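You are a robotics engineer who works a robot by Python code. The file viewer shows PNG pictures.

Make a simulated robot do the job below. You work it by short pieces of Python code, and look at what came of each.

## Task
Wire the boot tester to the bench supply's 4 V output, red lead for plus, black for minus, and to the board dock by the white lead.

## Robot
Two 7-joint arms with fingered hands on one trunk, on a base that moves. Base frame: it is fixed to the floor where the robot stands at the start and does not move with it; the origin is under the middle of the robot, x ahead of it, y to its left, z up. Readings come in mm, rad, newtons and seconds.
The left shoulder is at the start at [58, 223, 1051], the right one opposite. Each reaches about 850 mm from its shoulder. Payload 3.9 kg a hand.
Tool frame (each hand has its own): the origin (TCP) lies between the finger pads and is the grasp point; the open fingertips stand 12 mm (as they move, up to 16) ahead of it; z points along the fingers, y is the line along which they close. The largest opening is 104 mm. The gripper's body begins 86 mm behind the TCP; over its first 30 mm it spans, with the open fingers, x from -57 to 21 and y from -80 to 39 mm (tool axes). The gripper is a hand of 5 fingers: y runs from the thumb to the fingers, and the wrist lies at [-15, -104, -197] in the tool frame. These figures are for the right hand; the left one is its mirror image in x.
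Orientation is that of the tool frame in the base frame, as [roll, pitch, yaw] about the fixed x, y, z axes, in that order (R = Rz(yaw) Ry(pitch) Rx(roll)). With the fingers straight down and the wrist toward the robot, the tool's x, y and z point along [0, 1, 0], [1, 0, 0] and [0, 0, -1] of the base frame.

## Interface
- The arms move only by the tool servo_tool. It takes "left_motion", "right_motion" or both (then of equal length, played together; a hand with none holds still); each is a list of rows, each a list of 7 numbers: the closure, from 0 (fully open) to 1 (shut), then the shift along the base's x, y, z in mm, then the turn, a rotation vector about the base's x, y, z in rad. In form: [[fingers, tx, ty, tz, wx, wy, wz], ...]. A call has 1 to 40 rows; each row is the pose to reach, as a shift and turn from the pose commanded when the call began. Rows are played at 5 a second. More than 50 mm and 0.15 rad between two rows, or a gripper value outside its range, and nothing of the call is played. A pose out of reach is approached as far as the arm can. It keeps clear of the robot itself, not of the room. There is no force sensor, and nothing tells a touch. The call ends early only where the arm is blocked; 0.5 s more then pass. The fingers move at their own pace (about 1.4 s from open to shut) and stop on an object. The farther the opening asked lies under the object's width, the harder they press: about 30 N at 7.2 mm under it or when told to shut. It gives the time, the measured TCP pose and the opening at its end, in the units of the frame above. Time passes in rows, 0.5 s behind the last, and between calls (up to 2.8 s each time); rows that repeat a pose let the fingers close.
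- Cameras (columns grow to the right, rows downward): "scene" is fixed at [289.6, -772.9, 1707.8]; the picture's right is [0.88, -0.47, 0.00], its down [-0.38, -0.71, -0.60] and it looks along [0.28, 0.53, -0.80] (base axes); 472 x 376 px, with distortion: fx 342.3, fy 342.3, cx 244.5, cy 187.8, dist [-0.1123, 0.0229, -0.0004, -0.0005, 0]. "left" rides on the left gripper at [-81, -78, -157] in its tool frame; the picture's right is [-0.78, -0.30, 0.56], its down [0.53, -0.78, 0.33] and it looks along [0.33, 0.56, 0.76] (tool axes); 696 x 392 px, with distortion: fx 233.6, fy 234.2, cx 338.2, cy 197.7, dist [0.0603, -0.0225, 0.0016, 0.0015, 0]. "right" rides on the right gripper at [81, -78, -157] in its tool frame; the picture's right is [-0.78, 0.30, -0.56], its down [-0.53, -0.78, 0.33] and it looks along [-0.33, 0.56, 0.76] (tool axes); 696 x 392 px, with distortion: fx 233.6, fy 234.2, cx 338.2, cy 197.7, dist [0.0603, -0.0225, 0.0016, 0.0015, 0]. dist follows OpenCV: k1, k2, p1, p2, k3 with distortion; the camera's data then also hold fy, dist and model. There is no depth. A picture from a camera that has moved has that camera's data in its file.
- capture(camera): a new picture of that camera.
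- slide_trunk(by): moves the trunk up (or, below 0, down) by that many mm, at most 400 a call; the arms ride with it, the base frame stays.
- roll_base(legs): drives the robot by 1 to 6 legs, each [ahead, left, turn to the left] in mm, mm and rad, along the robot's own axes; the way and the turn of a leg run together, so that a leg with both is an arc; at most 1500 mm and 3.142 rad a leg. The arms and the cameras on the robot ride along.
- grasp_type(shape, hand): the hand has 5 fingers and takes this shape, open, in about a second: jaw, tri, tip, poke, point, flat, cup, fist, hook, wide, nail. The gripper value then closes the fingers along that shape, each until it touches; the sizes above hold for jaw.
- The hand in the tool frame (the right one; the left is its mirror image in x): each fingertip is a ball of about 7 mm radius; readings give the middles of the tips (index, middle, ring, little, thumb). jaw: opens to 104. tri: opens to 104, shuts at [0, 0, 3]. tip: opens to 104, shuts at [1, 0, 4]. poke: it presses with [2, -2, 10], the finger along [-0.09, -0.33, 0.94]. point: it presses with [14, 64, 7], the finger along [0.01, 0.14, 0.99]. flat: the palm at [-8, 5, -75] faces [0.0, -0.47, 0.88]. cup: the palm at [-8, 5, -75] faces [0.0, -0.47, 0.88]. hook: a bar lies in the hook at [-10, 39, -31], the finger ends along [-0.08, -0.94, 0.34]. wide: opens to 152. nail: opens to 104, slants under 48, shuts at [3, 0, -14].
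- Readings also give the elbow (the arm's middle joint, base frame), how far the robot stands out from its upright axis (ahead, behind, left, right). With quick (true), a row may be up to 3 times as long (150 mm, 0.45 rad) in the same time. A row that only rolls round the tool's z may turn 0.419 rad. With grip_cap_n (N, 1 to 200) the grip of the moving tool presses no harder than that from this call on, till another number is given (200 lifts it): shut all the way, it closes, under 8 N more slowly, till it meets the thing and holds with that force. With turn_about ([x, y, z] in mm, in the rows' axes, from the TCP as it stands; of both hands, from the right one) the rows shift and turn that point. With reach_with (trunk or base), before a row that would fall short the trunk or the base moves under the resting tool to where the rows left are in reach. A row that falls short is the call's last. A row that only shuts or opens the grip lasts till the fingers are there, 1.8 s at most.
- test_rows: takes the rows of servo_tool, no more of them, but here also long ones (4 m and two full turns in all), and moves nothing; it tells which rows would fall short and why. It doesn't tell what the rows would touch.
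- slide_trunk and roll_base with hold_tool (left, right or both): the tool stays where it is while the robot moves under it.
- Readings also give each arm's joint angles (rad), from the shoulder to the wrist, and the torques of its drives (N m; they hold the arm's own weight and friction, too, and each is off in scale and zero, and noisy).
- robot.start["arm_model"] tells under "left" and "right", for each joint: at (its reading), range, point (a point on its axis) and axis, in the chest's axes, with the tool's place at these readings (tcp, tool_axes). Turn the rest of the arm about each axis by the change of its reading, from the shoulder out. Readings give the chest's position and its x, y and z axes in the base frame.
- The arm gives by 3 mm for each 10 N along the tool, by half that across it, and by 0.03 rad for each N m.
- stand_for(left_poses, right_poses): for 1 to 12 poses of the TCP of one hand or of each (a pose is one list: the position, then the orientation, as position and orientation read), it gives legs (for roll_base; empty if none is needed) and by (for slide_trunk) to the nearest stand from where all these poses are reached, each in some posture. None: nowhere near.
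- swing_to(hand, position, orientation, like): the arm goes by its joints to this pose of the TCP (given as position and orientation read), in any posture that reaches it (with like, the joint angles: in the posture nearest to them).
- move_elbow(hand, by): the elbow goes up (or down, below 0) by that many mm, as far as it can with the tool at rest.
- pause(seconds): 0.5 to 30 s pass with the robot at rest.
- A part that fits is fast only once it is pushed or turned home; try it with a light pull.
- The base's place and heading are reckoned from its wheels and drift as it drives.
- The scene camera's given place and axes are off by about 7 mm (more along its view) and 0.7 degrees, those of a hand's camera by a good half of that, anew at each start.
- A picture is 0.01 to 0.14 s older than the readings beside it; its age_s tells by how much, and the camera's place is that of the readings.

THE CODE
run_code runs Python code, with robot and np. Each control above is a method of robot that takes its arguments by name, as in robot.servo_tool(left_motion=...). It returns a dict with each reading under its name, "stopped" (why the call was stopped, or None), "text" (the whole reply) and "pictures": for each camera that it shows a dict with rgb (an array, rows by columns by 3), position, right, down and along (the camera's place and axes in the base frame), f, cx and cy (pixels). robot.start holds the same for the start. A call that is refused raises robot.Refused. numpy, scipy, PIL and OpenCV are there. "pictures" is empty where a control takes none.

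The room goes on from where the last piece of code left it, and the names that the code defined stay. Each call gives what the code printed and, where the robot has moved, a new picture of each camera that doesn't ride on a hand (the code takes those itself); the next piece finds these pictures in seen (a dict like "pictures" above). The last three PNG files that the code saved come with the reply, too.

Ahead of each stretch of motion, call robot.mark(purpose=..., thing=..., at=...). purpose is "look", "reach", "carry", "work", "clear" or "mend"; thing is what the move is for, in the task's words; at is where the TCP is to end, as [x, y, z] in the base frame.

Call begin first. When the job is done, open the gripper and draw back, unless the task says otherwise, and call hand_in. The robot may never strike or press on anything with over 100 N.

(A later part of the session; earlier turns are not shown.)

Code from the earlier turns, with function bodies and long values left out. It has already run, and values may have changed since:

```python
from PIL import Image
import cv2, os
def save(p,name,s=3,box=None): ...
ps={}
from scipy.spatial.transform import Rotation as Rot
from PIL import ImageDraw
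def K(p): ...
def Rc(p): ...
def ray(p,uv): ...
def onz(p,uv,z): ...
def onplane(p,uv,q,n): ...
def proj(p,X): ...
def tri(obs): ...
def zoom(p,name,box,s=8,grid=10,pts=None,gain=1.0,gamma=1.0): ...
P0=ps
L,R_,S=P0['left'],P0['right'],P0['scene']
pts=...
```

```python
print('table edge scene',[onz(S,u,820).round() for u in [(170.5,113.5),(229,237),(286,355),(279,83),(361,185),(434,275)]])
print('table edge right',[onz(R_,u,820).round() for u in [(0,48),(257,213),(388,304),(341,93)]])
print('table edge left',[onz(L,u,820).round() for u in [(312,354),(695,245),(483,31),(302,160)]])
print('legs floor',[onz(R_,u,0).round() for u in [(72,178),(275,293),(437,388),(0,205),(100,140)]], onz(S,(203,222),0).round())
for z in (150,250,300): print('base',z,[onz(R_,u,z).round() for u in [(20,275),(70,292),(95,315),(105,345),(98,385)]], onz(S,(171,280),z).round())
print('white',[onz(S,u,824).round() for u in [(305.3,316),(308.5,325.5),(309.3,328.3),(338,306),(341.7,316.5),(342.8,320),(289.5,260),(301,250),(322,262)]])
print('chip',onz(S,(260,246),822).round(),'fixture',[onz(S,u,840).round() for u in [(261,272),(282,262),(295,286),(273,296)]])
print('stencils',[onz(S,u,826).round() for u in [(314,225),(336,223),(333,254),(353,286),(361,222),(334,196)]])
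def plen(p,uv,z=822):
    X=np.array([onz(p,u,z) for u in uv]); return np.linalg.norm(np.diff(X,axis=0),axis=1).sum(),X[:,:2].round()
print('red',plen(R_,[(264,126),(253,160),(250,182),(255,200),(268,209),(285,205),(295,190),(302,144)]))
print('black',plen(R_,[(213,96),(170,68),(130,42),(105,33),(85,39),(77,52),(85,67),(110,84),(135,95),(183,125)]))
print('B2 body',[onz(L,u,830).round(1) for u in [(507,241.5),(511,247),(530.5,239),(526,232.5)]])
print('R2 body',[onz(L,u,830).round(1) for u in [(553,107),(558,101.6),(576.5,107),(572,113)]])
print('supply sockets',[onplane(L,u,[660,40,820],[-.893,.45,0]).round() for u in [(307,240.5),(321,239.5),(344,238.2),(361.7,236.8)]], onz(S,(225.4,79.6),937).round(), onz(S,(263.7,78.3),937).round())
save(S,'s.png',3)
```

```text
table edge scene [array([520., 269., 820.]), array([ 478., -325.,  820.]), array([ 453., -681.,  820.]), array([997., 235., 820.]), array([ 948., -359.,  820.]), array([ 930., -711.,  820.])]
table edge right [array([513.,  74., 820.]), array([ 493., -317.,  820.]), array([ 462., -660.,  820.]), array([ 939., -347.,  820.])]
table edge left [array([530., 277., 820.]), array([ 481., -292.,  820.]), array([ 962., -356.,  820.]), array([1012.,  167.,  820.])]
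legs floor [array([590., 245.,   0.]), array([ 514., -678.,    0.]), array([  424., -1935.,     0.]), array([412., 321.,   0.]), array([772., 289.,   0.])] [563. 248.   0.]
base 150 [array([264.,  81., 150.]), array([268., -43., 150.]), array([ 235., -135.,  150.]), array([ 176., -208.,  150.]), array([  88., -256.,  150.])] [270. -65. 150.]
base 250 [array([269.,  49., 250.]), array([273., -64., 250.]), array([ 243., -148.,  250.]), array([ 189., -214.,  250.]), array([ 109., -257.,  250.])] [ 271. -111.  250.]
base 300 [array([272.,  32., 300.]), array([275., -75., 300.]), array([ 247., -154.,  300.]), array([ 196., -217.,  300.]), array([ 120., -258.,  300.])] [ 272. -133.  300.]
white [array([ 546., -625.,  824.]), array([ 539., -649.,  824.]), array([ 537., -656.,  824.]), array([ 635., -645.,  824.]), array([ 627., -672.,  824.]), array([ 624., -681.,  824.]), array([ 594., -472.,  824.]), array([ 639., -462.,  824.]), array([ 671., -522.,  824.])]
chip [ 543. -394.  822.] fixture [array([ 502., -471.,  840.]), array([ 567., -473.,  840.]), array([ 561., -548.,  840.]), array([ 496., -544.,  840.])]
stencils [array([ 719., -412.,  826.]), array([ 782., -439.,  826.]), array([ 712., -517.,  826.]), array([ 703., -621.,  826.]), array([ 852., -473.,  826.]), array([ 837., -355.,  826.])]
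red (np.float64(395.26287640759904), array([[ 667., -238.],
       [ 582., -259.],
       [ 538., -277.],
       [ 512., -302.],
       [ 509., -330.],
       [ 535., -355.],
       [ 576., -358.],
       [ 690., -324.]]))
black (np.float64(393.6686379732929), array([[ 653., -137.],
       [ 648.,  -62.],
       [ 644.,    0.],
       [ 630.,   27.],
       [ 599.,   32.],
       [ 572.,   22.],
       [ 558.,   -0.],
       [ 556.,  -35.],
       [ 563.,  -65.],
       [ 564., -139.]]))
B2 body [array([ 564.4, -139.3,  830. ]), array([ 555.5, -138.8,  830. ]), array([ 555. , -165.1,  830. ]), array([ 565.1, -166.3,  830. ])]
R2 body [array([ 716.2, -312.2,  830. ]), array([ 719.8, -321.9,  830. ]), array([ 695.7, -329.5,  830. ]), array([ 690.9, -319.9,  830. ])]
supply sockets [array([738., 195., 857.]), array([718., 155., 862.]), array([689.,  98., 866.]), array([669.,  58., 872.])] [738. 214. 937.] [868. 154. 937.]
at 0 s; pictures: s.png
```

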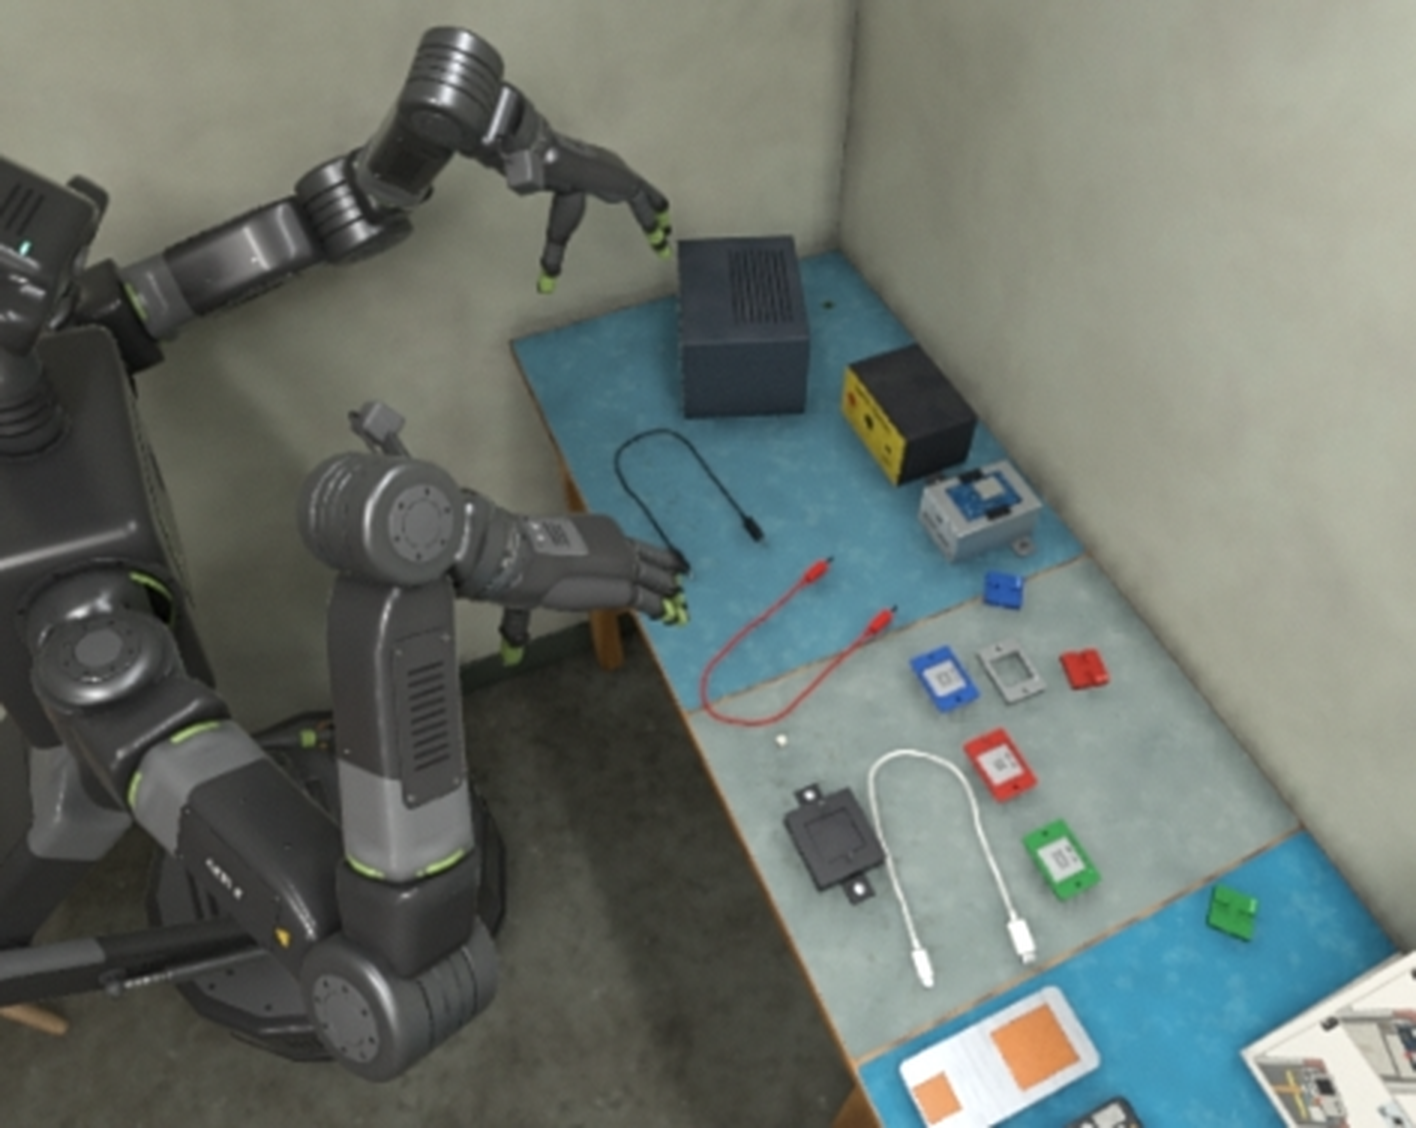

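```python
from scipy.optimize import least_squares
AM=robot.start['arm_model']
def fk(hand,q,full=False):
    m=AM[hand]; Rr=np.eye(3); t=np.zeros(3); P=[]
    for i in range(7):
        p=np.array(m['point'][i]); a=np.array(m['axis'][i]); a=a/np.linalg.norm(a)
        P.append(Rr@p+t)
        Ri=Rot.from_rotvec(a*(q[i]-m['at'][i])).as_matrix()
        t=t+Rr@(p-Ri@p); Rr=Rr@Ri
    T=Rr@np.array(m['tcp'])+t; A=Rr@np.array(m['tool_axes']).T
    return (T,A,np.array(P)) if full else (T,A)
def Rl(yaw,th=0):
    # left hand: plug (index side, -x tool) heads to yaw (deg); th = lean of the fingers forward (deg)
    a=np.radians(yaw);t=np.radians(th)
    d=np.array([np.cos(a),np.sin(a),0]);up=np.array([0,0,1.])
    z=d*np.sin(t)-up*np.cos(t); x=-(d*np.cos(t)+up*np.sin(t)); return np.stack([x,np.cross(z,x),z],1)
def rpy(Rm): return Rot.from_matrix(Rm).as_euler('xyz').tolist()
def fromrpy(o): return Rot.from_euler('xyz',o).as_matrix()
def ik(hand,T,A,cp,cA,q0,w=0.02):
    lo,hi=np.array(AM[hand]['range']).T
    Tc=cA.T@(np.array(T)-cp);Ac=cA.T@A
    def f(q):
        t,a=fk(hand,q); return np.r_[(t-Tc)/10,Rot.from_matrix(a@Ac.T).as_rotvec()*20,w*((q-(lo+hi)/2)/((hi-lo)/2))**3*5]
    r=least_squares(f,np.clip(q0,lo+1e-3,hi-1e-3),bounds=(lo,hi))
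    t,a,P=fk(hand,r.x,True)
    return r.x,np.linalg.norm(r.fun[:6]),np.minimum(r.x-lo,hi-r.x).min(),cA@P[3]+cp
cA0=np.array(robot.start['chest axes']).T; cp0=np.array(robot.start['chest position'])
t,a=fk('left',robot.start['left_joint angles']);print(cA0@t+cp0, (cA0@a).round(2), Rl(-90).round(2))
keys={'R1':([680,-235,826],Rl(17)),'Tred':([800,-62,860],Rl(-3)),'R2':([705,-320,826],Rl(17)),'Sr':([665,110,862],Rl(-25)),'Sr2':([712,205,862],Rl(-25)),
'B1':([650,-152,826],Rl(-90)),'B2':([560,-152,826],Rl(-90)),'Dock':([795,-257,858],Rl(-4)),'W1':([543,-637,826],Rl(-105)),'W2':([631,-658,826],Rl(-105))}
q0=np.array(robot.start['left_joint angles'])
for bx,by,bh,dz in [(230,-330,0,0),(230,-330,0,120),(230,-400,0,120),(230,-400,15,120)]:
    Rz=Rot.from_euler('z',bh,degrees=True).as_matrix()
    cp=Rz@cp0+[bx,by,dz];cA=Rz@cA0
    print(bx,by,bh,dz)
    for k,(T,A) in keys.items():
        q,e,m,el=ik('left',T,A,cp,cA,q0); print('  ',k,q.round(2),round(e,2),round(m,2),el.round())
for ks in (['R1','Tred','R2','Sr','B1','B2'],['R1','Tred','R2','Sr','B1','B2','Dock'],['W1','W2','Dock']):
    r=robot.stand_for(left_poses=[list(map(float,keys[k][0]))+rpy(keys[k][1]) for k in ks]); print(r['text'])
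print(onz(S,(22,342),0))
```

```text
[ 565.635  -15.112 1111.724] [[-0.  1.  0.]
 [ 1.  0. -0.]
 [-0.  0. -1.]] [[-0.  1.  0.]
 [ 1.  0. -0.]
 [-0.  0. -1.]]
230 -330 0 0
   R1 [ 2.3  -0.04 -2.4   1.59  2.21 -1.5   3.  ] 0.0 0.0 [ 573. -135. 1210.]
   Tred [ 2.06  0.51 -2.06  1.47  1.45 -1.76  2.38] 0.0 0.25 [ 569.   39. 1135.]
   R2 [ 2.12 -0.2  -2.24  1.23  2.16 -1.71  3.  ] 0.0 0.0 [ 588. -187. 1156.]
   Sr [ 1.76  1.38 -1.56  2.12  0.96 -1.77  1.8 ] 0.0 0.24 [ 370.  211. 1052.]
   Sr2 [ 1.6   1.39 -1.39  1.77  0.91 -1.58  1.5 ] 0.0 0.42 [ 367.  211. 1043.]
   B1 [ 1.64  1.   -1.57  2.42  0.83 -1.46  1.46] 0.0 0.09 [ 480.  159. 1030.]
   B2 [ 1.37  0.95 -1.24  2.51  0.97 -1.74  1.43] 4.42 0.0 [483. 148. 981.]
   Dock [ 2.03  0.01 -2.06  1.17  1.68 -1.8   2.53] 0.0 0.21 [ 604. -122. 1137.]
   W1 [ 1.56 -0.4  -1.57  1.6   0.76 -1.57  1.69] 4.28 0.0 [ 577. -253.  999.]
   W2 [ 1.61 -0.4  -1.57  1.35  0.79 -1.39  1.52] 4.24 0.0 [ 579. -253. 1012.]
230 -330 0 120
   R1 [ 1.49  0.2  -1.69  1.39  1.36 -2.01  3.  ] 2.62 0.0 [ 602.  -62. 1088.]
   Tred [ 1.73  0.52 -1.92  1.4   1.2  -1.71  2.44] 0.0 0.3 [ 581.   39. 1160.]
   R2 [ 1.5  -0.11 -1.71  1.03  1.37 -2.01  3.  ] 1.14 0.0 [ 601. -162. 1090.]
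   Sr [ 1.23  1.32 -1.37  2.05  0.71 -1.59  1.93] 0.0 0.42 [ 376.  206. 1125.]
   Sr2 [ 1.14  1.33 -1.2   1.71  0.74 -1.38  1.64] 0.0 0.63 [ 372.  207. 1121.]
   B1 [ 1.01  0.95 -1.33  2.29  0.4  -1.4   1.35] 0.0 0.23 [ 444.  148. 1036.]
   B2 [ 0.63  0.97 -1.13  2.51  0.2  -1.55  1.31] 0.84 0.0 [385. 152. 993.]
   Dock [ 1.72  0.01 -1.96  1.1   1.4  -1.77  2.59] 0.0 0.24 [ 615. -122. 1157.]
   W1 [ 0.99 -0.4  -1.57  1.46  0.19 -1.58  1.43] 3.19 0.0 [ 503. -253.  970.]
   W2 [ 1.19 -0.4  -1.57  1.24  0.38 -1.33  1.41] 4.08 0.0 [ 538. -253. 1016.]
230 -400 0 120
   R1 [ 1.47  0.42 -1.66  1.58  1.29 -2.01  3.  ] 1.68 0.0 [ 584.  -62. 1087.]
   Tred [ 1.68  0.68 -1.84  1.42  1.09 -1.69  2.31] 0.0 0.31 [ 554.   14. 1149.]
   R2 [ 1.5   0.12 -1.69  1.27  1.34 -2.01  3.  ] 1.35 0.0 [ 605. -156. 1089.]
   Sr [ 0.99  1.43 -1.12  1.93  0.72 -1.42  1.76] 0.0 0.58 [ 340.  145. 1133.]
   Sr2 [ 1.03  1.36 -1.07  1.53  0.78 -1.24  1.46] 0.0 0.77 [ 359.  140. 1122.]
   B1 [ 0.81  1.16 -1.1   2.28  0.46 -1.2   1.2 ] 0.0 0.23 [ 383.  116. 1058.]
   B2 [ 0.61  1.31 -1.11  2.51  0.27 -1.21  1.36] 0.68 0.0 [ 339.  135. 1083.]
   Dock [ 1.75  0.2  -1.99  1.27  1.36 -1.73  2.58] 0.0 0.28 [ 612. -128. 1167.]
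   W1 [ 1.09 -0.34 -1.64  1.59  0.31 -1.74  1.53] 0.0 0.06 [ 528. -306.  988.]
   W2 [ 1.22 -0.37 -1.59  1.31  0.42 -1.5   1.42] 0.0 0.03 [ 546. -314. 1021.]
230 -400 15 120
   R1 [ 1.72 -0.02 -2.04  1.34  1.55 -1.74  2.96] 0.0 0.04 [ 550. -109. 1156.]
   Tred [ 1.64  0.25 -1.78  1.07  1.04 -1.65  2.13] 0.0 0.35 [ 521.  -27. 1133.]
   R2 [ 1.61 -0.27 -1.93  0.99  1.48 -1.86  2.88] 0.0 0.12 [ 552. -193. 1122.]
   Sr [ 1.39  1.02 -1.45  1.73  0.71 -1.47  1.68] 0.0 0.54 [ 331.  136. 1107.]
   Sr2 [ 1.34  0.93 -1.28  1.3   0.72 -1.29  1.35] 0.0 0.72 [ 353.  124. 1093.]
   B1 [ 1.07  0.82 -1.29  2.09  0.53 -1.23  1.04] 0.0 0.42 [ 354.   98. 1027.]
   B2 [ 0.88  0.98 -1.25  2.38  0.39 -1.3   1.12] 0.0 0.13 [ 291.  117. 1023.]
   Dock [ 1.62 -0.18 -1.81  0.87  1.14 -1.77  2.31] 0.0 0.22 [ 553. -164. 1126.]
   W1 [ 0.77 -0.4  -1.57  1.58  0.02 -1.58  1.16] 2.57 0.0 [ 426. -268.  927.]
   W2 [ 1.04 -0.4  -1.57  1.38  0.27 -1.31  1.23] 4.51 0.0 [ 483. -253.  980.]
legs: [[225.0, -525.0, 0.0]]
by: 0.0
legs: [[225.0, -525.0, 0.0]]
by: 0.0
legs: [[225.0, -450.0, 0.0]]
by: 0.0
[-516.775   34.986    0.   ]
at 0 s; pictures: scene
```

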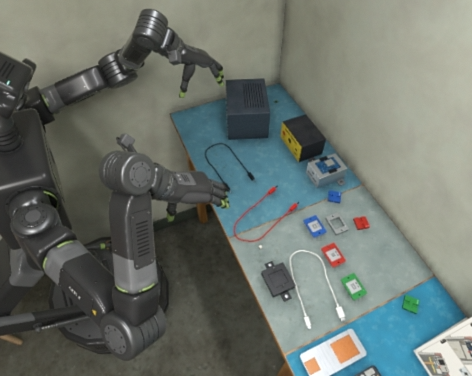

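```python
th=25
keys={'R1':([680,-235,826],Rl(17,th)),'Tred':([805,-62,860],Rl(-4,th)),'R2':([705,-320,826],Rl(17,th)),'Sr':([665,110,862],Rl(-25,th)),'Sr2':([712,205,862],Rl(-25,th)),
'B1':([650,-152,826],Rl(-90,th)),'B2':([560,-152,826],Rl(-90,th)),'Dock':([795,-257,858],Rl(-4,th)),'W1':([543,-637,826],Rl(-105,th)),'W2':([631,-658,826],Rl(-105,th)),'W1n':([543,-637,826],Rl(-105,0)),'Dockn':([795,-257,858],Rl(-4,0))}
for bx,by,bh,dz in [(220,-480,0,0),(220,-480,0,80),(220,-450,8,0),(220,-480,8,80),(200,-520,0,0),(200,-520,8,0)]:
    Rz=Rot.from_euler('z',bh,degrees=True).as_matrix()
    cp=Rz@cp0+[bx,by,dz];cA=Rz@cA0
    print(bx,by,bh,dz)
    for k,(T,A) in keys.items():
        q,e,m,el=ik('left',T,A,cp,cA,q0); print('  ',k,q.round(2),round(e,2),round(m,2),el.round())
zoom(R_,'a.png',(250,230,400,340),8,gain=2)
zoom(R_,'b.png',(0,250,150,392),6,gain=2)
```

```text
220 -480 0 0
   R1 [ 1.71  0.79 -1.65  2.03  1.12 -2.01  3.  ] 5.04 0.0 [ 523.  -39. 1042.]
   Tred [ 1.62  1.06 -1.47  1.75  0.76 -1.65  2.31] 0.0 0.35 [ 456.   18. 1031.]
   R2 [ 1.78  0.46 -1.72  1.74  1.26 -2.01  3.  ] 6.31 0.0 [ 580. -130. 1058.]
   Sr [-0.23  1.17  0.7   1.88  0.82 -1.31  1.3 ] 0.0 0.63 [246.  49. 936.]
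   Sr2 [ 0.05  1.41  0.29  1.4   1.05 -1.    1.14] 0.0 1.0 [291.  67. 999.]
   B1 [-0.11  1.23  0.32  2.14  1.36 -1.01  0.58] 0.0 0.38 [268.  54. 945.]
   B2 [ 0.32  2.16 -0.81  2.37  0.93  0.03  1.32] 0.0 0.14 [ 265.   23. 1221.]
   Dock [ 1.9   0.6  -1.85  1.79  1.04 -1.8   2.81] 0.0 0.19 [ 557.  -89. 1090.]
   W1 [ 1.5   0.1  -1.59  2.19  0.62 -1.46  1.97] 0.0 0.32 [ 597. -244.  973.]
   W2 [ 1.47  0.12 -1.5   1.91  0.69 -1.28  1.71] 0.0 0.52 [ 594. -239.  966.]
   W1n [ 1.91 -0.2  -1.75  1.98  1.03 -1.55  1.98] 0.0 0.2 [ 591. -341. 1100.]
   Dockn [ 2.06  0.4  -2.07  1.41  1.5  -1.75  2.41] 0.0 0.25 [ 574. -147. 1138.]
220 -480 0 80
   R1 [ 1.32  0.77 -1.47  2.    0.79 -2.01  3.  ] 4.34 0.0 [ 505.  -43. 1030.]
   Tred [ 0.7   0.08  0.23  1.71 -0.54 -1.61  1.19] 0.0 0.4 [ 462. -228.  860.]
   R2 [ 1.42  0.49 -1.54  1.75  0.89 -2.01  3.  ] 5.75 0.0 [ 562. -121. 1036.]
   Sr [ 0.96  1.74 -1.21  1.83  0.77 -0.7   1.92] 0.0 0.68 [ 257.   69. 1160.]
   Sr2 [ 0.09  1.32  0.11  1.35  0.97 -0.85  1.18] 0.0 1.16 [ 291.   61. 1049.]
   B1 [ 0.39  1.56 -0.67  2.06  1.29 -0.42  0.72] 0.0 0.46 [ 297.   70. 1117.]
   B2 [ 0.64  1.83 -1.18  2.28  0.77 -0.16  1.23] 0.0 0.23 [ 255.   65. 1192.]
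   Dock [ 1.53  0.6  -1.61  1.75  0.73 -1.86  2.75] 0.0 0.15 [ 553.  -88. 1072.]
   W1 [ 1.02  0.14 -1.48  2.11  0.28 -1.47  1.64] 0.0 0.41 [ 526. -231.  916.]
   W2 [ 1.15  0.12 -1.43  1.83  0.44 -1.25  1.54] 0.0 0.52 [ 552. -238.  951.]
   W1n [ 1.54 -0.17 -1.8   1.93  0.7  -1.66  1.88] 0.0 0.23 [ 590. -332. 1061.]
   Dockn [ 1.85  0.41 -2.    1.38  1.34 -1.72  2.47] 0.0 0.29 [ 585. -145. 1156.]
220 -450 8 0
   R1 [ 1.74  0.47 -1.69  1.85  1.16 -2.01  3.  ] 4.83 0.0 [ 526.  -50. 1048.]
   Tred [ 1.69  0.78 -1.56  1.64  0.78 -1.66  2.35] 0.0 0.35 [ 462.   26. 1039.]
   R2 [ 1.79  0.12 -1.76  1.51  1.28 -2.01  3.  ] 5.26 0.0 [ 567. -155. 1064.]
   Sr [ 0.87  1.51 -0.71  1.9   0.9  -1.11  1.66] 0.0 0.61 [ 234.  106. 1034.]
   Sr2 [ 1.15  1.35 -0.9   1.44  1.01 -1.01  1.3 ] 0.0 1.0 [ 282.  103. 1012.]
   B1 [ 0.96  1.3  -0.86  2.11  1.3  -0.86  0.77] 0.0 0.4 [285.  99. 986.]
   B2 [-0.14  1.26  0.25  2.38  1.27 -0.98  0.72] 0.0 0.13 [192.  88. 952.]
   Dock [ 1.9   0.31 -1.84  1.62  1.07 -1.76  2.79] 0.0 0.21 [ 546.  -96. 1096.]
   W1 [ 1.48 -0.1  -1.58  2.01  0.64 -1.4   1.87] 0.0 0.3 [ 564. -231.  967.]
   W2 [ 1.49 -0.12 -1.52  1.71  0.72 -1.21  1.64] 0.0 0.28 [ 565. -236.  971.]
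   W1n [ 1.82 -0.38 -1.69  1.79  0.98 -1.56  1.82] 0.0 0.02 [ 559. -318. 1071.]
   Dockn [ 2.    0.11 -2.02  1.19  1.52 -1.76  2.34] 0.0 0.25 [ 559. -158. 1127.]
220 -480 8 80
   R1 [ 1.41  0.55 -1.57  1.86  0.81 -2.01  3.  ] 3.31 0.0 [ 497.  -61. 1037.]
   Tred [ 0.78  0.1  -0.02  1.57 -0.45 -1.63  1.34] 0.0 0.38 [ 444. -191.  875.]
   R2 [ 1.47  0.26 -1.61  1.59  0.9  -2.01  3.  ] 4.31 0.0 [ 544. -145. 1043.]
   Sr [ 0.28  1.32 -0.19  1.77  0.74 -1.    1.56] 0.0 0.75 [ 230.   67. 1049.]
   Sr2 [ 0.87  1.24 -0.69  1.27  0.96 -0.85  1.2 ] 0.0 1.16 [ 290.   64. 1050.]
   B1 [ 0.62  1.25 -0.7   1.97  1.27 -0.72  0.58] 0.0 0.54 [ 268.   61. 1031.]
   B2 [ 0.36  1.6  -0.72  2.22  1.15 -0.38  0.8 ] 0.0 0.29 [ 216.   76. 1130.]
   Dock [ 0.75 -0.13 -0.38  1.6  -0.64 -1.85  1.62] 0.0 0.15 [ 446. -274.  871.]
   W1 [ 1.04  0.03 -1.52  2.02  0.32 -1.4   1.57] 0.0 0.43 [ 498. -225.  921.]
   W2 [ 1.18 -0.02 -1.48  1.72  0.49 -1.19  1.48] 0.0 0.38 [ 525. -239.  958.]
   W1n [ 1.43 -0.26 -1.75  1.85  0.62 -1.67  1.7 ] 0.0 0.14 [ 553. -312. 1031.]
   Dockn [ 1.81  0.19 -1.95  1.2   1.32 -1.72  2.36] 0.0 0.29 [ 562. -162. 1145.]
200 -520 0 0
   R1 [ 1.71  0.84 -1.67  2.    1.05 -2.01  3.  ] 2.87 0.0 [ 492.  -67. 1041.]
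   Tred [ 1.56  1.06 -1.38  1.62  0.72 -1.57  2.18] 0.0 0.43 [ 432.  -20. 1022.]
   R2 [ 1.75  0.55 -1.7   1.77  1.16 -2.01  3.  ] 4.45 0.0 [ 547. -142. 1050.]
   Sr [-0.15  1.24  0.6   1.69  0.88 -1.21  1.23] 0.0 0.8 [244.  16. 953.]
   Sr2 [ 0.87  1.45 -0.6   1.14  1.21 -0.89  1.  ] 0.0 1.1 [ 304.   27. 1021.]
   B1 [-0.05  1.25  0.3   1.98  1.47 -1.01  0.42] 0.0 0.53 [255.  16. 950.]
   B2 [ 1.22  1.92 -1.37  2.22  1.8  -0.5   0.29] 0.0 0.29 [ 179.   18. 1099.]
   Dock [ 1.84  0.68 -1.76  1.74  0.94 -1.78  2.67] 0.0 0.23 [ 523. -105. 1072.]
   W1 [ 1.47  0.26 -1.55  2.25  0.63 -1.41  1.88] 0.0 0.26 [ 569. -233.  966.]
   W2 [ 1.45  0.24 -1.46  1.96  0.72 -1.25  1.62] 0.0 0.56 [ 568. -237.  960.]
   W1n [ 1.92 -0.06 -1.77  2.08  1.01 -1.52  1.96] 0.0 0.34 [ 579. -336. 1104.]
   Dockn [ 2.02  0.46 -2.03  1.34  1.42 -1.75  2.3 ] 0.0 0.25 [ 550. -167. 1124.]
200 -520 8 0
   R1 [ 1.72  0.61 -1.69  1.88  1.04 -2.01  3.  ] 1.85 0.0 [ 480.  -84. 1042.]
   Tred [ 1.59  0.83 -1.41  1.48  0.71 -1.55  2.14] 0.0 0.46 [ 426.  -33. 1019.]
   R2 [ 1.74  0.33 -1.71  1.64  1.14 -2.01  3.  ] 3.07 0.0 [ 528. -161. 1049.]
   Sr [ 1.    1.45 -0.8   1.62  1.   -1.01  1.42] 0.0 0.89 [ 231.   36. 1023.]
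   Sr2 [ 1.27  1.2  -0.88  1.04  1.09 -0.96  0.96] 0.0 1.01 [ 307.   23. 1001.]
   B1 [ 0.79  1.29 -0.63  1.9   1.51 -0.91  0.44] 0.0 0.62 [255.  28. 977.]
   B2 [-0.14  1.19  0.37  2.16  1.46 -1.06  0.41] 0.0 0.35 [167.  11. 935.]
   Dock [ 1.82  0.47 -1.74  1.59  0.93 -1.73  2.61] 0.0 0.28 [ 505. -119. 1070.]
   W1 [ 1.47  0.13 -1.55  2.16  0.66 -1.35  1.78] 0.0 0.36 [ 535. -223.  963.]
   W2 [ 1.47  0.09 -1.48  1.84  0.76 -1.18  1.54] 0.0 0.49 [ 538. -237.  964.]
   W1n [ 1.86 -0.16 -1.73  1.99  0.97 -1.5   1.83] 0.0 0.24 [ 551. -318. 1086.]
   Dockn [ 1.96  0.24 -1.98  1.15  1.4  -1.74  2.2 ] 0.0 0.27 [ 531. -187. 1114.]
at 0 s; pictures: a.png, b.png
```

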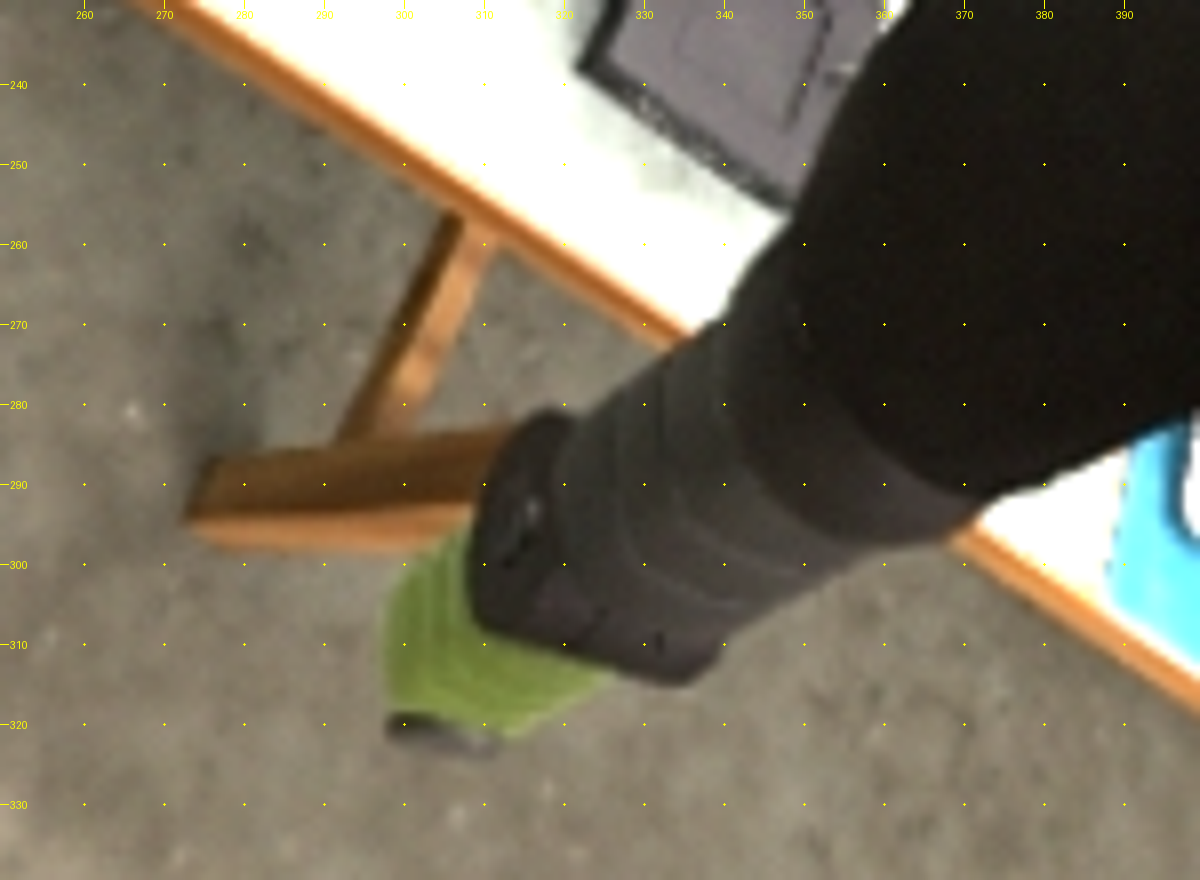

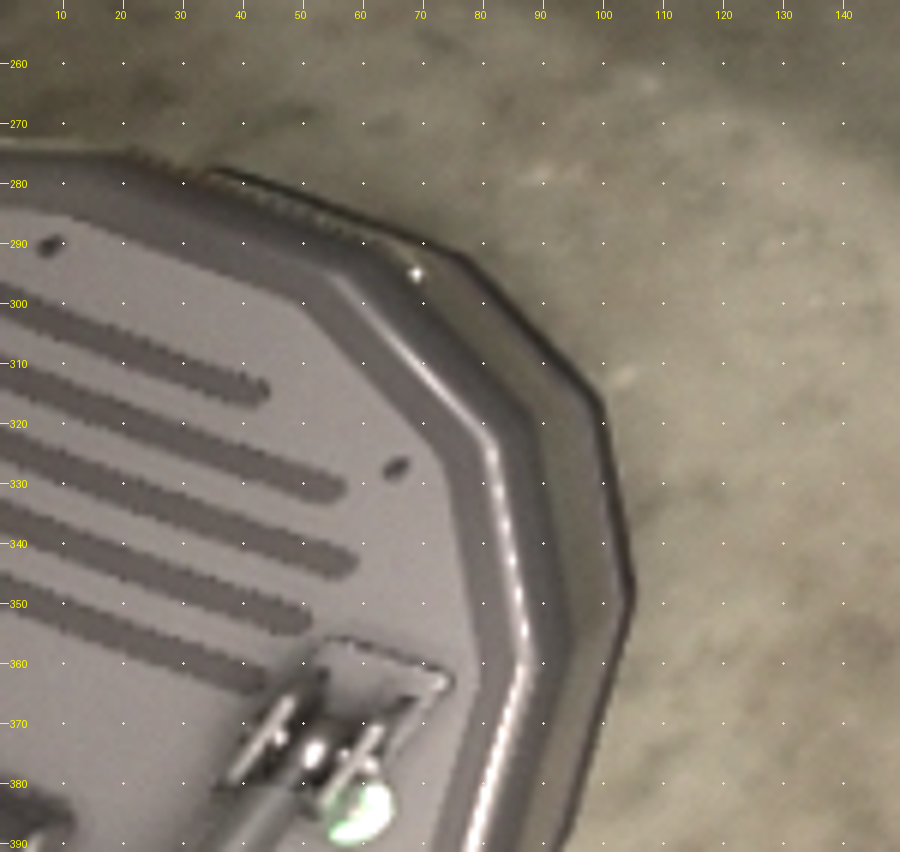

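```python
import itertools,time
from scipy.optimize import minimize
def bestm(T,A,cp,cA,q0,zmin=960):
    lo,hi=np.array(AM['left']['range']).T
    Tc=cA.T@(np.array(T)-cp);Ac=cA.T@A
    def f(q):
        t,a,P=fk('left',q,True); el=cA@P[3]+cp
        m=np.minimum(q-lo,hi-q)
        return np.r_[(t-Tc)/2,Rot.from_matrix(a@Ac.T).as_rotvec()*100,np.maximum(0,0.6-m)**2*3,max(0,zmin-el[2])/30]
    r=least_squares(f,q0,max_nfev=60)
    t,a,P=fk('left',r.x,True)
    return r.x,np.linalg.norm(r.fun[:6]),np.minimum(r.x-lo,hi-r.x).min(),cA@P[3]+cp
qs=np.array([1.5,0.6,-1.5,1.5,0.7,-1.5,2.0])
kk=['R1','R2','Tred','Sr2','B2','W2','Dock','Dockn']
t0=time.time();res=[]
for (bx,by),bh,dz in itertools.product([(220,-480),(180,-560),(160,-620),(150,-500)],[0,12,24],[60,160]):
    Rz=Rot.from_euler('z',bh,degrees=True).as_matrix()
    cp=Rz@cp0+[bx,by,dz];cA=Rz@cA0
    o=[bestm(*keys[k],cp,cA,qs) for k in kk]
    print(bx,by,bh,dz,[round(x[2],2) if x[1]<0.3 else 'X' for x in o].__repr__().replace('np.float64',''))
    if time.time()-t0>100:break
```

```text
220 -480 0 60 [(-0.25), (-0.3), (0.53), (0.6), (0.2), (0.53), (0.18), (0.37)]
220 -480 0 160 [(-0.21), (-0.25), (0.56), (1.14), (0.39), (0.53), (0.21), (0.44)]
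220 -480 12 60 [(-0.14), (-0.16), (0.58), (1.13), (0.3), (0.31), (0.28), (0.4)]
220 -480 12 160 [(-0.11), (-0.12), (0.6), (0.91), (0.48), (0.32), (0.31), (0.42)]
220 -480 24 60 [(-0.03), (-0.05), (0.6), (0.97), (0.44), (0.11), (0.39), (0.14)]
220 -480 24 160 [(0.0), (-0.01), (0.6), (0.79), (0.6), (0.13), (0.38), (0.07)]
180 -560 0 60 [(-0.02), (-0.1), (0.6), (0.71), (0.51), (0.58), (0.37), (0.41)]
180 -560 0 160 [(0.02), (-0.07), (0.76), (0.44), (0.67), (0.7), (0.41), (0.5)]
180 -560 12 60 [(0.06), (-0.0), (0.59), (0.4), (0.6), (0.54), (0.46), (0.45)]
180 -560 12 160 [(0.09), (0.03), (0.74), 'X', (0.6), (0.52), (0.5), (0.47)]
180 -560 24 60 [(0.15), (0.11), (0.6), 'X', (0.76), (0.3), (0.48), 'X']
180 -560 24 160 [(0.2), (0.16), (0.59), 'X', (0.6), (0.3), (0.43), 'X']
160 -620 0 60 [(0.12), (0.03), (0.76), 'X', (0.6), (0.54), (0.5), (0.46)]
160 -620 0 160 [(0.16), (0.06), (0.82), 'X', (0.73), (0.6), (0.54), (0.56)]
160 -620 12 60 [(0.19), (0.11), (0.7), 'X', (0.82), (0.65), (0.58), (0.5)]
160 -620 12 160 [(0.23), (0.15), (0.67), 'X', (0.51), (0.6), (0.6), (0.42)]
160 -620 24 60 [(0.28), (0.21), (0.27), 'X', (0.82), (0.44), (0.52), 'X']
160 -620 24 160 [(0.33), (0.28), 'X', 'X', (0.6), (0.42), (0.44), 'X']
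150 -500 0 60 [(-0.05), (-0.09), (0.6), (0.96), (0.42), (0.59), (0.35), (0.4)]
150 -500 0 160 [(-0.02), (-0.06), (0.68), (0.76), (0.59), (0.56), (0.39), (0.49)]
150 -500 12 60 [(0.04), (0.01), (0.6), (0.73), (0.54), (0.34), (0.46), (0.27)]
150 -500 12 160 [(0.07), (0.06), (0.71), (0.47), (0.6), (0.31), (0.51), 'X']
150 -500 24 60 [(0.14), (0.15), (0.51), 'X', (0.71), (0.09), (0.26), 'X']
150 -500 24 160 [(0.2), (0.1), (0.37), 'X', (0.6), (0.07), (0.17), 'X']
at 0 s; pictures: none, as the robot has not moved
```

```python
def cap(c='left',n=1):
    ps=[robot.capture(camera=c)['pictures'][c] for i in range(n)]
    p=dict(ps[-1]); p['rgb']=np.mean([np.asarray(q['rgb'],float) for q in ps],0); return p
def rect(p,o,ex,ey,xr,yr,s=4,interp=cv2.INTER_CUBIC):
    xs=np.arange(xr[0],xr[1],1/s);ys=np.arange(yr[1],yr[0],-1/s)
    X=np.array(o)[None,None]+xs[None,:,None]*np.array(ex)+ys[:,None,None]*np.array(ey)
    uv=projf(p,X.reshape(-1,3)).reshape(len(ys),len(xs),2).astype(np.float32)
    return cv2.remap(np.asarray(p['rgb'],np.float32),uv[...,0],uv[...,1],interp)
def projf(p,X):
    c=(np.atleast_2d(X)-p['position'])@Rc(p); x=c[:,0]/c[:,2];y=c[:,1]/c[:,2];r2=x*x+y*y
    k1,k2,p1,p2,k3=p['dist'];g=1+k1*r2+k2*r2*r2
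    return np.stack([p['f']*(x*g+2*p1*x*y+p2*(r2+2*x*x))+p['cx'],p['fy']*(y*g+p1*(r2+2*y*y)+2*p2*x*y)+p['cy']],1)
def out(a,name,gain=1): Image.fromarray(np.clip(a*gain,0,255).astype(np.uint8)).save(name)
La=cap('left',6)
print(np.std(np.asarray(L['rgb'],float)-La['rgb']))
a=rect(La,[660,40,820],[-.42,-.907,0],[0,0,1],(-210,10),(-20,140),4)
out(a,'a.png',2)
```

```text
0.8497723317946951
at 0 s; pictures: a.png
```

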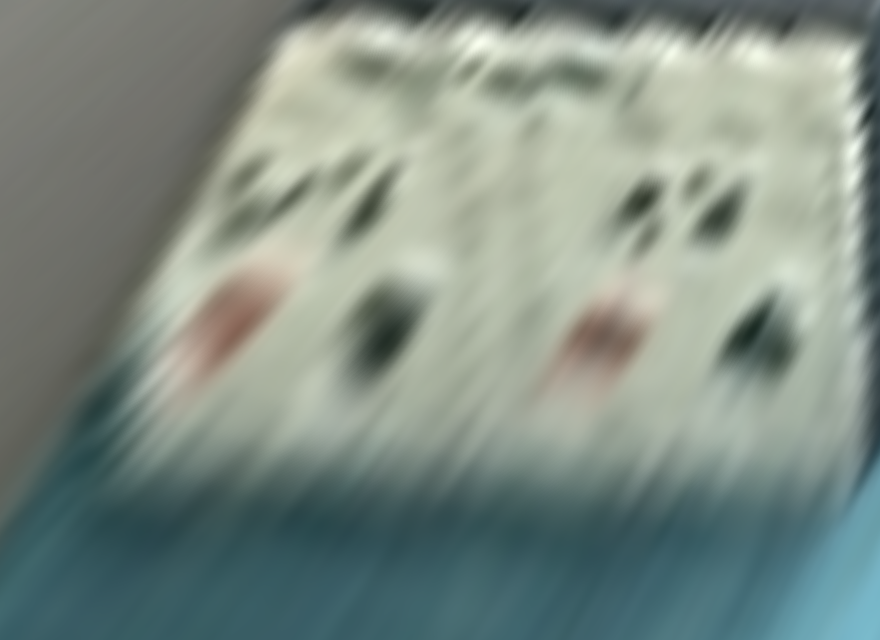

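```python
Sa=cap('scene',6); Ra=cap('right',6)
robot.mark(purpose='reach',thing='red lead',at=[680,-235,828])
t=np.radians(19);V=np.array([[np.sin(t)/t,-(1-np.cos(t))/t],[(1-np.cos(t))/t,np.sin(t)/t]])
al=np.linalg.solve(V,[178,-540]);print(al)
r=robot.roll_base(legs=[[float(al[0]),float(al[1]),float(t)]]);print(r['text'])
L1=cap('left',4);R1=cap('right',4)
save(L1,'l.png',2);save(R1,'r.png',2)
```

```text
[  86.83  -564.556]
t: 3.7
left_position: [719.3, -378.7, 1109.9]
left_orientation: [-3.14, 0.0, 1.914]
left_opening: 103.6
left_shape: jaw
left_fingertips: [[-6.1, 57.9, 2.9], [10.9, 58.6, 4.6], [28.6, 60.3, -0.7], [43.1, 57.4, -19.2], [-0.2, -59.7, 2.4]]
left_joint angles: [1.857, 0.0, -0.815, 1.29, 0.773, -2.014, 0.887]
left_joint torques: [19.22, -3.21, 2.67, 2.83, -0.81, 0.96, -0.09]
left_elbow: [468.2, -230.6, 1104.5]
right_position: [674.1, -754.6, 1078.7]
right_orientation: [-3.142, -0.001, 1.916]
right_opening: 103.6
right_shape: jaw
right_fingertips: [[5.9, 57.5, 2.5], [-11.4, 59.1, 3.2], [-27.8, 59.1, -0.8], [-42.3, 56.5, -18.7], [0.4, -59.9, 1.9]]
right_joint angles: [1.525, 1.189, -0.396, 2.07, -1.672, 2.011, -2.463]
right_joint torques: [8.19, 2.5, 4.4, -0.91, -0.41, -0.74, 0.07]
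right_elbow: [533.2, -984.5, 1041.4]
trunk travel left (down, up): [-175.0, 216.0]
robot x, y, heading: [182.6, -558.5, 0.343]
stands out: [643.0, 424.0, 288.0, 604.0]
chest position: [200.1, -550.1, 1057.2]
chest axes: [[0.9281, 0.3321, -0.1682], [-0.3367, 0.9416, 0.0012], [0.1587, 0.0556, 0.9858]]
at 4 s; pictures: scene, l.png, r.png
```

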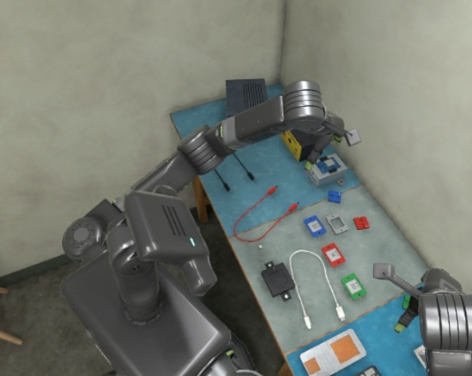

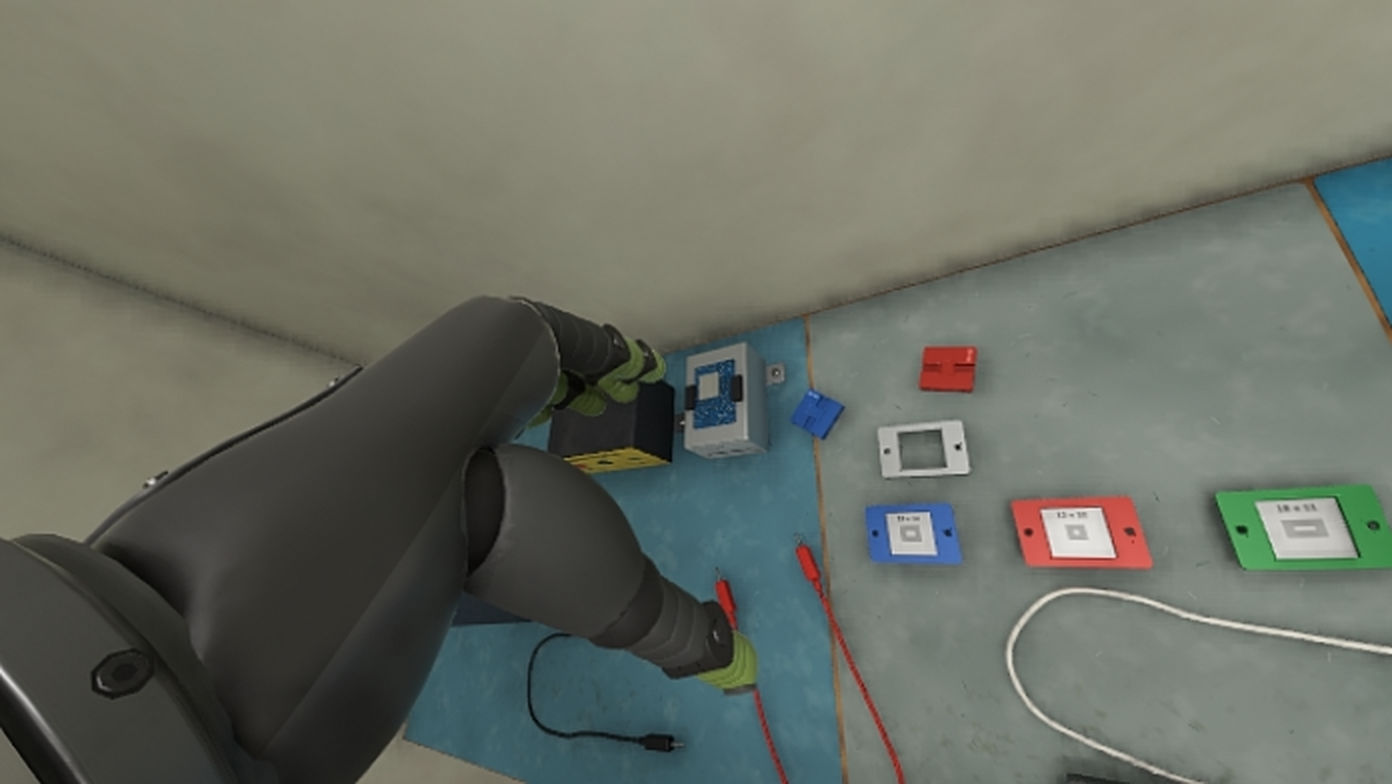

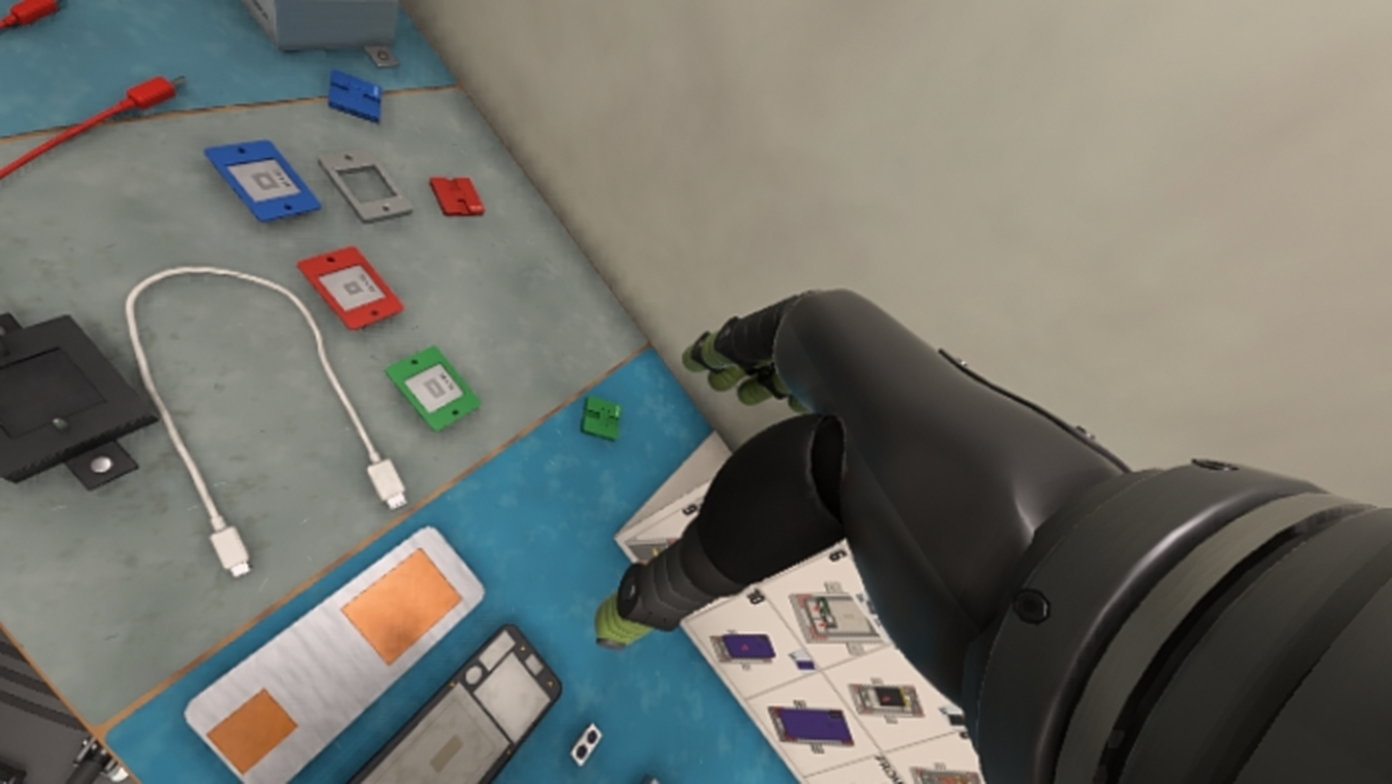

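```python
zoom(R1,'a.png',(90,215,220,300),10)
zoom(L1,'b.png',(300,255,430,390),9)
zoom(R1,'c.png',(0,0,130,85),10)
ST=r
def upd(r):
    global ST; ST=r; return r
def pose(h='left'): return np.array(ST[h+'_position']),fromrpy(ST[h+'_orientation'])
CMD={'left':pose('left'),'right':pose('right')}
def mkrows(way,grip,h='left',vt=45,vr=0.13,ease=True,start=None,n=None):
    # way: list of (pos,R); smooth path through the waypoints
    from scipy.interpolate import PchipInterpolator
    p0,R0=start or CMD[h]
    P=[p0]+[np.array(w[0],float) for w in way]
    W=[np.zeros(3)]+[Rot.from_matrix(w[1]@R0.T).as_rotvec() for w in way]
    X=np.c_[P,W]
    d=np.maximum(np.linalg.norm(np.diff(X[:,:3],axis=0),axis=1)/vt,np.linalg.norm(np.diff(X[:,3:],axis=0),axis=1)/vr)+1e-6
    s=np.r_[0,np.cumsum(d)]
    f=PchipInterpolator(s,X) if len(X)>2 else (lambda u:X[0]+np.outer(u/s[-1],X[1]-X[0]))
    N=n or max(1,int(np.ceil(s[-1])))
    while True:
        u=np.arange(1,N+1)/N
        if ease: u=0.5*u+0.5*(1-np.cos(np.pi*u))/2
        Y=f(u*s[-1]);D=np.diff(np.vstack([X[:1],Y]),axis=0)
        if np.linalg.norm(D[:,:3],axis=1).max()<=min(49,vt*1.35) and np.linalg.norm(D[:,3:],axis=1).max()<=min(0.147,vr*1.35):break
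        N+=1
    g=np.full(N,grip) if np.isscalar(grip) else np.interp(np.arange(1,N+1)/N,np.linspace(0,1,len(grip)),grip)
    return [[float(g[i])]+[float(v) for v in np.r_[Y[i,:3]-p0,Y[i,3:]]] for i in range(N)]
def test(way,grip=0.5,h='left',**k):
    rows=mkrows(way,grip,h,**k); r=robot.test_rows(**{h+'_motion':rows}); print(len(rows),'rows:',r['text'][:900]); return r
for th in (15,20,25):
    test([([670,-240,950],Rl(17,th)),([680,-235,828],Rl(17,th))])
```

```text
21 rows: every row is in reach
left fingertips at the last pose, as now bent (base frame): [[668.0, -179.0, 829.0], [653.0, -182.0, 823.0], [636.0, -187.0, 823.0], [618.0, -195.0, 837.0], [697.0, -292.0, 828.0]]
21 rows: every row is in reach
left fingertips at the last pose, as now bent (base frame): [[669.0, -179.0, 829.0], [653.0, -182.0, 822.0], [636.0, -186.0, 820.0], [618.0, -195.0, 833.0], [697.0, -292.0, 828.0]]
21 rows: every row is in reach
left fingertips at the last pose, as now bent (base frame): [[669.0, -179.0, 830.0], [654.0, -182.0, 822.0], [637.0, -186.0, 818.0], [618.0, -195.0, 829.0], [697.0, -292.0, 828.0]]
at 4 s; pictures: scene, a.png, b.png, c.png
```

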